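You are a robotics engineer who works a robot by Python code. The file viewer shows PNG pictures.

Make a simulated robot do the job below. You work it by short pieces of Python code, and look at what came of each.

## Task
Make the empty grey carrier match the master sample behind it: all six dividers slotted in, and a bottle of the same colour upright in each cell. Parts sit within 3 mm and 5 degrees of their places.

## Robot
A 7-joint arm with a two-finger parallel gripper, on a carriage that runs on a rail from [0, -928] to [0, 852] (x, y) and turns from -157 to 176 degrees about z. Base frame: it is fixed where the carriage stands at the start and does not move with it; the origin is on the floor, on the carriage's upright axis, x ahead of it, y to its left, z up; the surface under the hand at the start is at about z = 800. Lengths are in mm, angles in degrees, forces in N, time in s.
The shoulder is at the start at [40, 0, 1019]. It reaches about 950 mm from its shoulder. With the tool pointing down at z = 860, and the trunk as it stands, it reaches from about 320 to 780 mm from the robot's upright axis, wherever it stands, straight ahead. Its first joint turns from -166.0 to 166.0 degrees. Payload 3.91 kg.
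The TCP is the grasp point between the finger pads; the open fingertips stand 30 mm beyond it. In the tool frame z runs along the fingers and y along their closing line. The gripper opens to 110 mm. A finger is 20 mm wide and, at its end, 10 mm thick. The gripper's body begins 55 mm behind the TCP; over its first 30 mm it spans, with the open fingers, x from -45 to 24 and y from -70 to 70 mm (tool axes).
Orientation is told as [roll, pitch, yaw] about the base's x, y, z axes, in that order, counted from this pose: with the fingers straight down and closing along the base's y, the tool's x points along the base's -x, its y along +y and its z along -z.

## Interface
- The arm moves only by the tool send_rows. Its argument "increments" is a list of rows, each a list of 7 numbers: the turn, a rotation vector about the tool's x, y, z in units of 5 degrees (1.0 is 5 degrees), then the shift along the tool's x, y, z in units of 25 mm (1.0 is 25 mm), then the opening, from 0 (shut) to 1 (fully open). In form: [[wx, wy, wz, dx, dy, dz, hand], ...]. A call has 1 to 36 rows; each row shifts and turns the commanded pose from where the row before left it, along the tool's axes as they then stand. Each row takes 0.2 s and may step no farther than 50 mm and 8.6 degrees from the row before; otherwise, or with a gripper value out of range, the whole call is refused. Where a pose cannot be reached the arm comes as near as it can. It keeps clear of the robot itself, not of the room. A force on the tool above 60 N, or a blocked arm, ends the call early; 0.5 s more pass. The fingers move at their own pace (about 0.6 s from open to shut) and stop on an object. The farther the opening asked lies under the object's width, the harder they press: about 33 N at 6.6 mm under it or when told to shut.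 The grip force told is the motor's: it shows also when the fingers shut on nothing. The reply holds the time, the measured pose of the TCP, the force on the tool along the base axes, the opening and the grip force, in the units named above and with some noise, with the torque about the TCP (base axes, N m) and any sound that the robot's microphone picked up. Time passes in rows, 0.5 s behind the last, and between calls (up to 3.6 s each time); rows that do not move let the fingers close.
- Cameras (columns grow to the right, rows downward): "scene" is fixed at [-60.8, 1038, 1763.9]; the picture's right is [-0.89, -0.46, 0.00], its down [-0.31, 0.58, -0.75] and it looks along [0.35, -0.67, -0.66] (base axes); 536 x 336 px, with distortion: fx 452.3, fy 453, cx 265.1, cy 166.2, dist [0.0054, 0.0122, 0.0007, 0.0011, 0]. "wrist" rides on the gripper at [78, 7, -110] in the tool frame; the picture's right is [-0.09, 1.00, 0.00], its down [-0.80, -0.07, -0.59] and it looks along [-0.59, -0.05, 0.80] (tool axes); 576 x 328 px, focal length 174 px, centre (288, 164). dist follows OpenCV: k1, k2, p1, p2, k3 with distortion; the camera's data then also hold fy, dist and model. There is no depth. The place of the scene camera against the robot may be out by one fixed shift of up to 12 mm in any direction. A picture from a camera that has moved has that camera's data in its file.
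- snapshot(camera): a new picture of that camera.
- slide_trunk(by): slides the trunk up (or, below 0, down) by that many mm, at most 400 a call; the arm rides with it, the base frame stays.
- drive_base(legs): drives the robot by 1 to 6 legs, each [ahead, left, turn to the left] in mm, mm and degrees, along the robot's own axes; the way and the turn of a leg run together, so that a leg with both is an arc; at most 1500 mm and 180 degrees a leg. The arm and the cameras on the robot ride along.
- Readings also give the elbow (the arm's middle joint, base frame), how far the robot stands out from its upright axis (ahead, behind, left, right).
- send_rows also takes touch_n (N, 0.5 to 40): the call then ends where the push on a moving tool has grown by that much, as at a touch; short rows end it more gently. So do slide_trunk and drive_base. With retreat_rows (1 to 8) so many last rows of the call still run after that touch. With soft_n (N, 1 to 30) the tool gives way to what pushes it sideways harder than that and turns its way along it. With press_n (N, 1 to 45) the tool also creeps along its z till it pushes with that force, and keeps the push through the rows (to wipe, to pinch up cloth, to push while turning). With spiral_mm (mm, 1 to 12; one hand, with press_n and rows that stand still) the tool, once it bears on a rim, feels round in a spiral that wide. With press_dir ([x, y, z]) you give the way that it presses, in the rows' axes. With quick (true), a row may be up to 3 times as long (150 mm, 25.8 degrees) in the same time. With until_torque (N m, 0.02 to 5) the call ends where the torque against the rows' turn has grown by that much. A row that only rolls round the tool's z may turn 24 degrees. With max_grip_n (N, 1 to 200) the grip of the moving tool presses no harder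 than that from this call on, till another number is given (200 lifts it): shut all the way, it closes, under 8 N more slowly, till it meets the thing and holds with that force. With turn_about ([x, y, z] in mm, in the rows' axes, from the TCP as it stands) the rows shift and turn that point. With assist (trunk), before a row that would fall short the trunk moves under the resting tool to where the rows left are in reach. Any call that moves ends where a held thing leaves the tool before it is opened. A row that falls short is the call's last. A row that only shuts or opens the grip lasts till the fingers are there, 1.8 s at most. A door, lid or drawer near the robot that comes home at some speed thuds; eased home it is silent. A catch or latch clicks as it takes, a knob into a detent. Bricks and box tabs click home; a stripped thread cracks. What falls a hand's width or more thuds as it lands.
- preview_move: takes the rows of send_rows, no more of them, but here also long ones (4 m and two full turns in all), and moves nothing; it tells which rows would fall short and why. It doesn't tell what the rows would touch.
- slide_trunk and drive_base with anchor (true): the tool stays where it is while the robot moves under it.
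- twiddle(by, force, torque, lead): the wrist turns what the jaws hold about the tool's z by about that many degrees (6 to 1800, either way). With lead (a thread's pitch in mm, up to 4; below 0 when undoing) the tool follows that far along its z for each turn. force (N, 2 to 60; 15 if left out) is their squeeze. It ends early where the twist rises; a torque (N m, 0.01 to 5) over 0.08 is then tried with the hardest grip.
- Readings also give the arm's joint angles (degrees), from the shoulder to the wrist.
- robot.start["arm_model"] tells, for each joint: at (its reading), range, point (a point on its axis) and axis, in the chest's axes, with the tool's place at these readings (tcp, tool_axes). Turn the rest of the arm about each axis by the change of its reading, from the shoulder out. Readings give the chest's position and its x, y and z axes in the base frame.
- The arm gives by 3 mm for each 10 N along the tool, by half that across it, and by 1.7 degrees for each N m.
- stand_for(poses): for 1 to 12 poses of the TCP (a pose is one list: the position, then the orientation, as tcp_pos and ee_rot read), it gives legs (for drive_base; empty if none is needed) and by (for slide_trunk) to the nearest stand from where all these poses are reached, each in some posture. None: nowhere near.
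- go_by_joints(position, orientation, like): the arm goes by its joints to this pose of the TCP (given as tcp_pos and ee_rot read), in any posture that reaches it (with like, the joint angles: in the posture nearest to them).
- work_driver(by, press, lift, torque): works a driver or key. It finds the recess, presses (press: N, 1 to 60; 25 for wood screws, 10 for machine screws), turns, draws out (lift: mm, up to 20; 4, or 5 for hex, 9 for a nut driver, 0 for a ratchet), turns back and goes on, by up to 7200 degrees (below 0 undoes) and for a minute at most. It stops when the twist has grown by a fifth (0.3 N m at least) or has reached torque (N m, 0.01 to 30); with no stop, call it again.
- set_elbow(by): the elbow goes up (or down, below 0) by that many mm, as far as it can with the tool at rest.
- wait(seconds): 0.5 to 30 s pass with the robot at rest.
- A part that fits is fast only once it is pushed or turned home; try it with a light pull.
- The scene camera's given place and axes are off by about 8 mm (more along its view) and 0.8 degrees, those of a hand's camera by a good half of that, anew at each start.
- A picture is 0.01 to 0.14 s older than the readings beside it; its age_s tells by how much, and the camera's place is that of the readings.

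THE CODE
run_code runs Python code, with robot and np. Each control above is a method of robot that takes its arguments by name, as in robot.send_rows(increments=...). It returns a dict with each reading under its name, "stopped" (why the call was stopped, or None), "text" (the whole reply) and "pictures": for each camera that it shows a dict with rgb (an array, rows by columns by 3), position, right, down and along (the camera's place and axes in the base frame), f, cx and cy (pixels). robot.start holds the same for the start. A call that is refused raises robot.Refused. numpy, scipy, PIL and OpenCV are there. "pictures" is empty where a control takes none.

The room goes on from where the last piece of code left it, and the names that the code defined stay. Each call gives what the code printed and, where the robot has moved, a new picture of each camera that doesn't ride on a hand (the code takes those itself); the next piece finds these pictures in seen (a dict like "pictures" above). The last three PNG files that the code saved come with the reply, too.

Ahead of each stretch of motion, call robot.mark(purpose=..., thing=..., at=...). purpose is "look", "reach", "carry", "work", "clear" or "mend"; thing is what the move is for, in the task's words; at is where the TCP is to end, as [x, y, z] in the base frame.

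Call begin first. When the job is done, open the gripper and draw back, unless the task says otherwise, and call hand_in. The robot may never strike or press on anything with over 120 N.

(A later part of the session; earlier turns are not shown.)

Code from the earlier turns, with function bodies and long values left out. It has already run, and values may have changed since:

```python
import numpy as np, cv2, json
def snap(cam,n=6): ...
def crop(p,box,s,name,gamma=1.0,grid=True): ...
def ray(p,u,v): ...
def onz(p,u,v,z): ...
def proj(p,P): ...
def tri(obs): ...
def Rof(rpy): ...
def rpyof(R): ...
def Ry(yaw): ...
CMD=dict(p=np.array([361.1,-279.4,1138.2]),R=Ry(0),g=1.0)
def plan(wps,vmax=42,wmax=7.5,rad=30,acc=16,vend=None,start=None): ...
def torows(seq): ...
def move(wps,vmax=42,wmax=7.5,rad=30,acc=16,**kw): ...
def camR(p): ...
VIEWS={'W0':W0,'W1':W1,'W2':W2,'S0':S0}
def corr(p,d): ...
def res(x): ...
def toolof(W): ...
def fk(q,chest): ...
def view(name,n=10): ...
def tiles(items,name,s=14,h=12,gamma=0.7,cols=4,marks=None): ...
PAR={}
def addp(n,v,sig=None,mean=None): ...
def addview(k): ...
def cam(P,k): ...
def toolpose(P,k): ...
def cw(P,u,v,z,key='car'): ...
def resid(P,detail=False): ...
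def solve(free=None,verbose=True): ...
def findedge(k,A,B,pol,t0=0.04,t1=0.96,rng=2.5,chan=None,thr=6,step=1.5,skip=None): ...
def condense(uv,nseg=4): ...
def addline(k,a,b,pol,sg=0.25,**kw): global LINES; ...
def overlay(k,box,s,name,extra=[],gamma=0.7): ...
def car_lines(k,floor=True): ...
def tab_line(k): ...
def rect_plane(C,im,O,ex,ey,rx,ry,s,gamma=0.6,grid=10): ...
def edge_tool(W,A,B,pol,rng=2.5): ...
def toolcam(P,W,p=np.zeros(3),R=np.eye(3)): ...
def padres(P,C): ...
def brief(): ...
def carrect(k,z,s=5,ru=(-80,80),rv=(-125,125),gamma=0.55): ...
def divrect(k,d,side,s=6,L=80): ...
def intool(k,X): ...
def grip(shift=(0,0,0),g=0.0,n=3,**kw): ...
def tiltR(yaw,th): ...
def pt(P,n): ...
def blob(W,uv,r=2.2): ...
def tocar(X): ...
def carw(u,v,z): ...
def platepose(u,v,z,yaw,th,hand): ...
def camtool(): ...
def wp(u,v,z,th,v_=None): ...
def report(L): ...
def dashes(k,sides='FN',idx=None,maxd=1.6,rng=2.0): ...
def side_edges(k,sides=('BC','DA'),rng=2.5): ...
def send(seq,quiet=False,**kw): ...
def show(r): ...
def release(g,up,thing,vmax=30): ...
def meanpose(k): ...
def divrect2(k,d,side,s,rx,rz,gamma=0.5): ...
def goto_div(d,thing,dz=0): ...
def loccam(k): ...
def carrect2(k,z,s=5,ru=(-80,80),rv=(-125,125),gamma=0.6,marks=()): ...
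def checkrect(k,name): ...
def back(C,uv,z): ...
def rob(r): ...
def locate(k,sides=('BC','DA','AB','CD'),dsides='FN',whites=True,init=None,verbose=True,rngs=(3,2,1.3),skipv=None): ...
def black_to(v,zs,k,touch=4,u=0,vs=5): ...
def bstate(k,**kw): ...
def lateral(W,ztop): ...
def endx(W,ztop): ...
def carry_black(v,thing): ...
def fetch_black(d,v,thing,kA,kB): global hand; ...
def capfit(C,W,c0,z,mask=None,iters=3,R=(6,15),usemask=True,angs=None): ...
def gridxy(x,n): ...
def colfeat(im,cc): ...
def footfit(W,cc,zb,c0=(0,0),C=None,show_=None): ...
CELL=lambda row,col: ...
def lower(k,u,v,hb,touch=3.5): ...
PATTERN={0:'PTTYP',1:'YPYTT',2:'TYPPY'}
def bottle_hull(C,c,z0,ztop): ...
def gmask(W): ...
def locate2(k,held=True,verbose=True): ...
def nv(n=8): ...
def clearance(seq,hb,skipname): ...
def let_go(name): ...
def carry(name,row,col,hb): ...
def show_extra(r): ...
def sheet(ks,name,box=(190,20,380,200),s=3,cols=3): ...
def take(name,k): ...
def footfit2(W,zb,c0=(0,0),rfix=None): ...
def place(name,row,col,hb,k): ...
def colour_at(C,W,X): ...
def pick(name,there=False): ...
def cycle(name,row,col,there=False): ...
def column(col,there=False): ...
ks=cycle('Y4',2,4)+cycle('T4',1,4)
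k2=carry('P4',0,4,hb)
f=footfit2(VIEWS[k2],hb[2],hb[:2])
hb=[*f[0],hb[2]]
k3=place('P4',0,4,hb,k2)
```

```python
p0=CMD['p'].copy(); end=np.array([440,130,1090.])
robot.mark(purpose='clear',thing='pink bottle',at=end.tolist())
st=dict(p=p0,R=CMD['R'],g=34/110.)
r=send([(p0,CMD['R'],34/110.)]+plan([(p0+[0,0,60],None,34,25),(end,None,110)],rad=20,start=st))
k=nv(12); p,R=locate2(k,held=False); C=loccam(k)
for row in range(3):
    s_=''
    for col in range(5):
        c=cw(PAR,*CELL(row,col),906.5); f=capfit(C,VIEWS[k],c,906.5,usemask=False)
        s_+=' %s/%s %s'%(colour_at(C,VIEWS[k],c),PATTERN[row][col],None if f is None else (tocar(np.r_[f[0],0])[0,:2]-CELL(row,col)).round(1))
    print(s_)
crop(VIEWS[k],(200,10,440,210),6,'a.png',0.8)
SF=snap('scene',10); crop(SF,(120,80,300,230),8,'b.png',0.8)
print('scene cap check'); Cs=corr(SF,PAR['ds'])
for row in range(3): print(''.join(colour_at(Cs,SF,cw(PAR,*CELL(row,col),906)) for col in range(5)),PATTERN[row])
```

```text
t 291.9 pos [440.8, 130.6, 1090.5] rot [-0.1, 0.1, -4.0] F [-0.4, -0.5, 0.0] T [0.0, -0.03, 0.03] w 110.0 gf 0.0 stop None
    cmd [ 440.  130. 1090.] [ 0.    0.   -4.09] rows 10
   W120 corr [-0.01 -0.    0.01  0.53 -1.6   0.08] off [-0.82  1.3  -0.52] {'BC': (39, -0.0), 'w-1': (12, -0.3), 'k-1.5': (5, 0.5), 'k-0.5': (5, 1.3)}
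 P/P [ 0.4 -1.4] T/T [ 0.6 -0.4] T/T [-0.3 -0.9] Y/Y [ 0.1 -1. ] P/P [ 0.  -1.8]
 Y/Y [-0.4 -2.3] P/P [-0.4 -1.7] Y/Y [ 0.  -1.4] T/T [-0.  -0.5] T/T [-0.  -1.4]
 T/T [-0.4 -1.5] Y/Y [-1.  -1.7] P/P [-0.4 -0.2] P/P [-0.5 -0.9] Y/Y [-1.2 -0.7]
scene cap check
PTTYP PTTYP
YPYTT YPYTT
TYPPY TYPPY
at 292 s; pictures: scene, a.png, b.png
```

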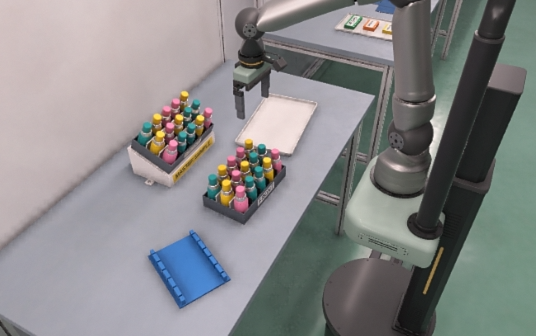

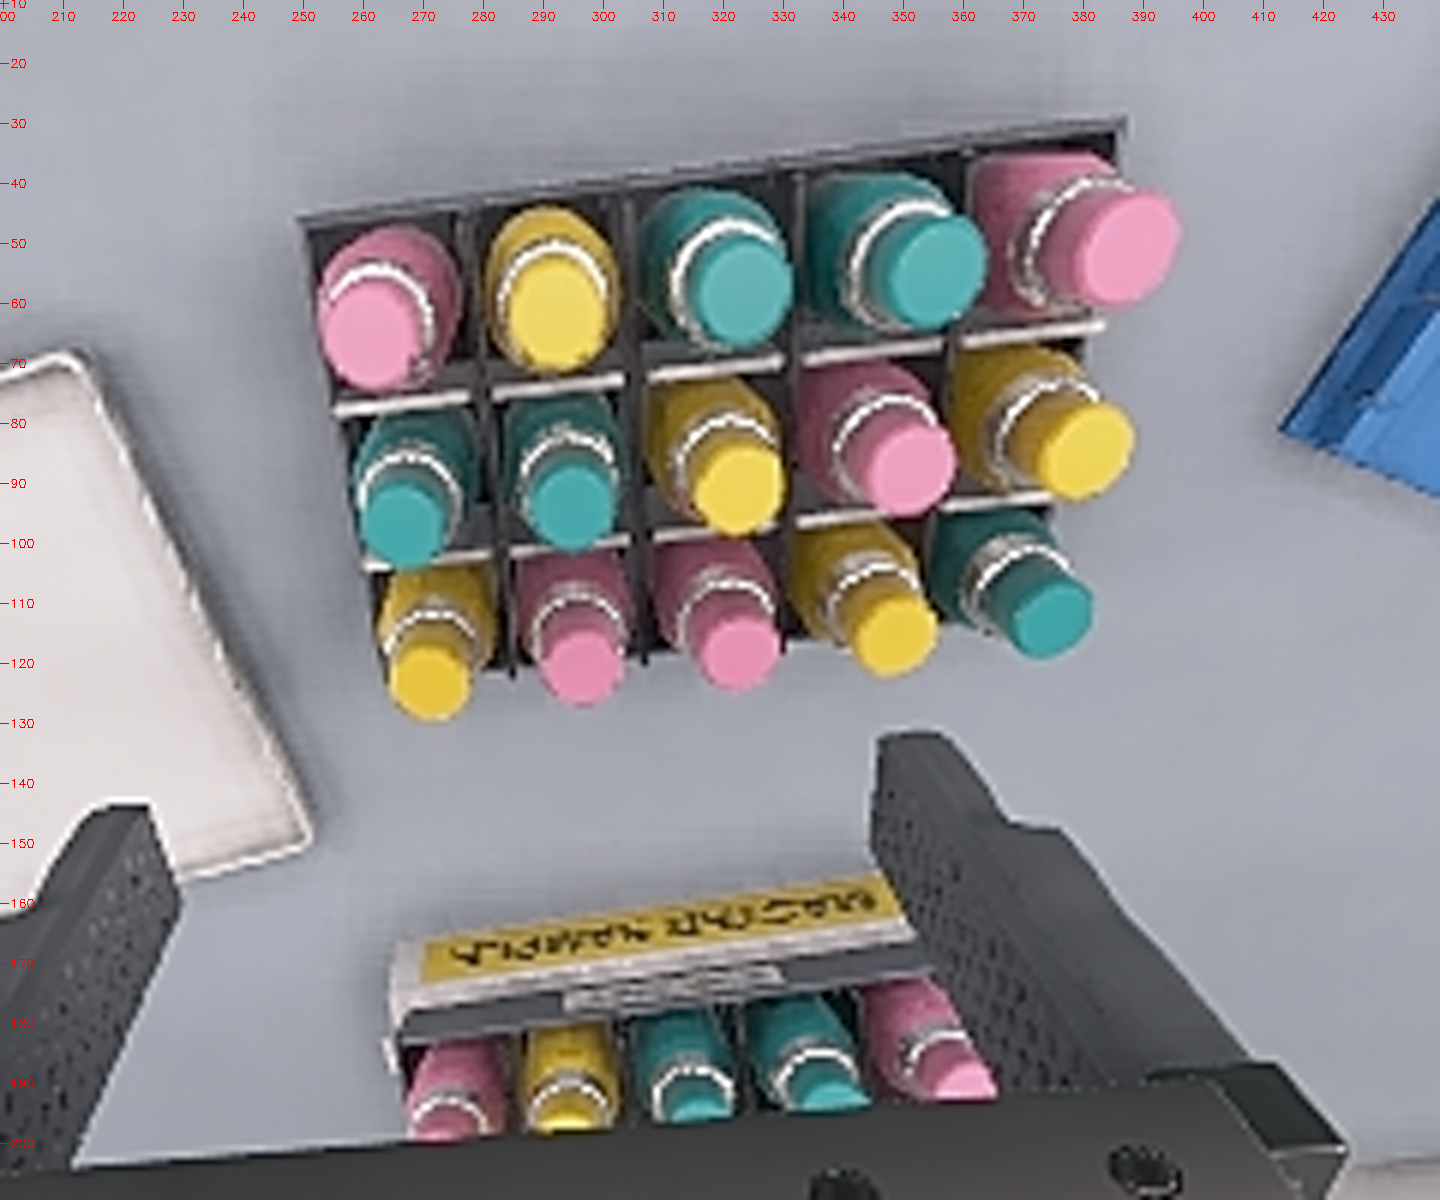

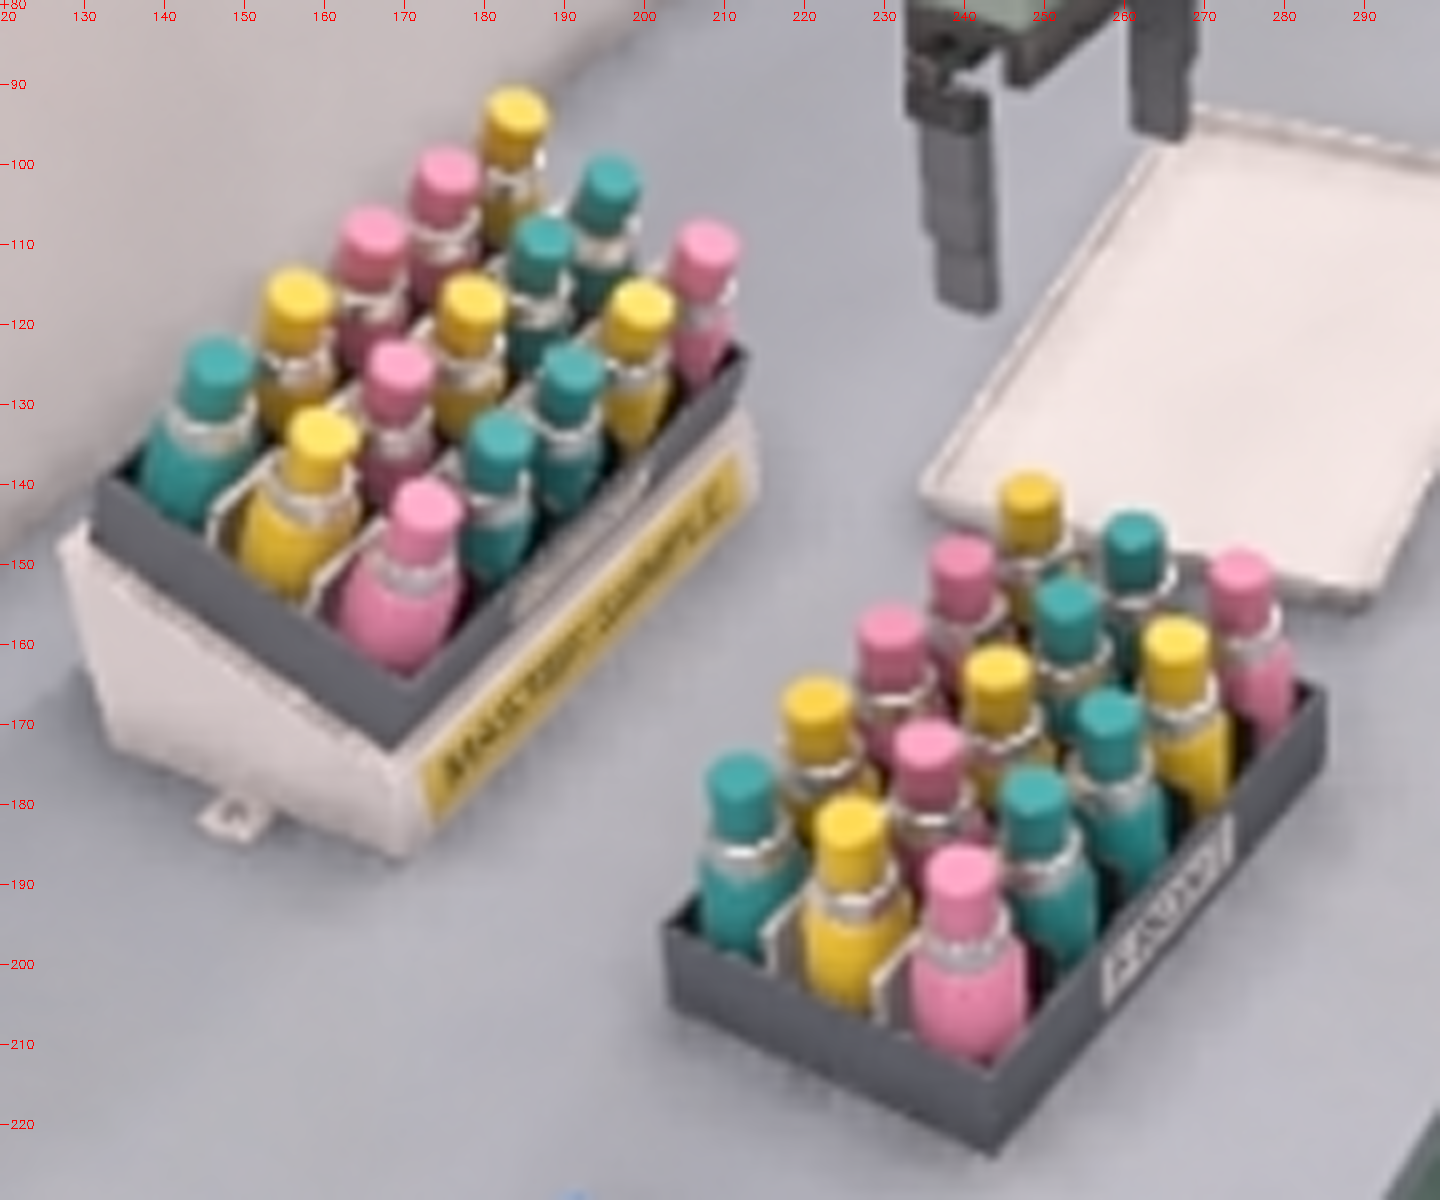

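```python
W=VIEWS[k]
cs=tocar(np.array([onz(C,248.8,45.3,PAR['cdim'][3]),onz(C,387.3,29.0,PAR['cdim'][3])])); print('front corners',cs, PAR['cdim'][:2])
dv=cs[:,1].mean(); print('carrier centre v in this view',dv)
E=[]
for row in range(3):
    for col in range(5):
        f=capfit(C,W,cw(PAR,*CELL(row,col),906.5),906.5,usemask=False); E.append(tocar(np.r_[f[0],0])[0,:2]-CELL(row,col)-[0,dv])
E=np.array(E); print(E.round(1).reshape(3,5,2).tolist(), 'max',np.linalg.norm(E,axis=1).max())
tiles([(W,(248.8,45.3)),(W,(387.3,29.0))],'a.png',cols=2,s=20)
```

```text
front corners [[ -71.506 -117.369  841.78 ]
 [ -70.61   114.458  841.78 ]] [ 70.463 116.332]
carrier centre v in this view -1.455475484736084
[[[0.4, 0.1], [0.6, 1.1], [-0.3, 0.5], [0.1, 0.5], [0.0, -0.3]], [[-0.4, -0.9], [-0.4, -0.3], [0.0, 0.0], [-0.0, 1.0], [-0.0, 0.1]], [[-0.4, -0.0], [-1.0, -0.2], [-0.4, 1.3], [-0.5, 0.6], [-1.2, 0.7]]] max 1.3628370475959743
at 292 s; pictures: a.png
```

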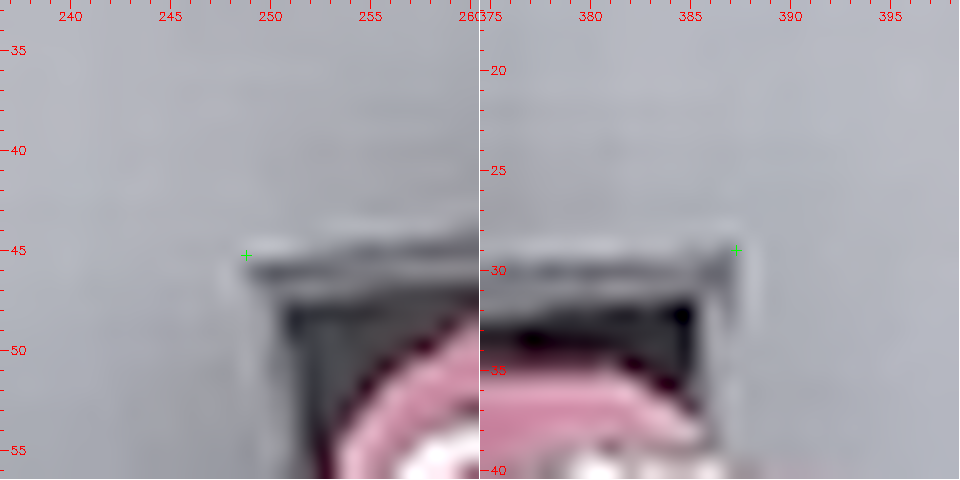

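Request:
hand_in()

```text
Handed in.
```

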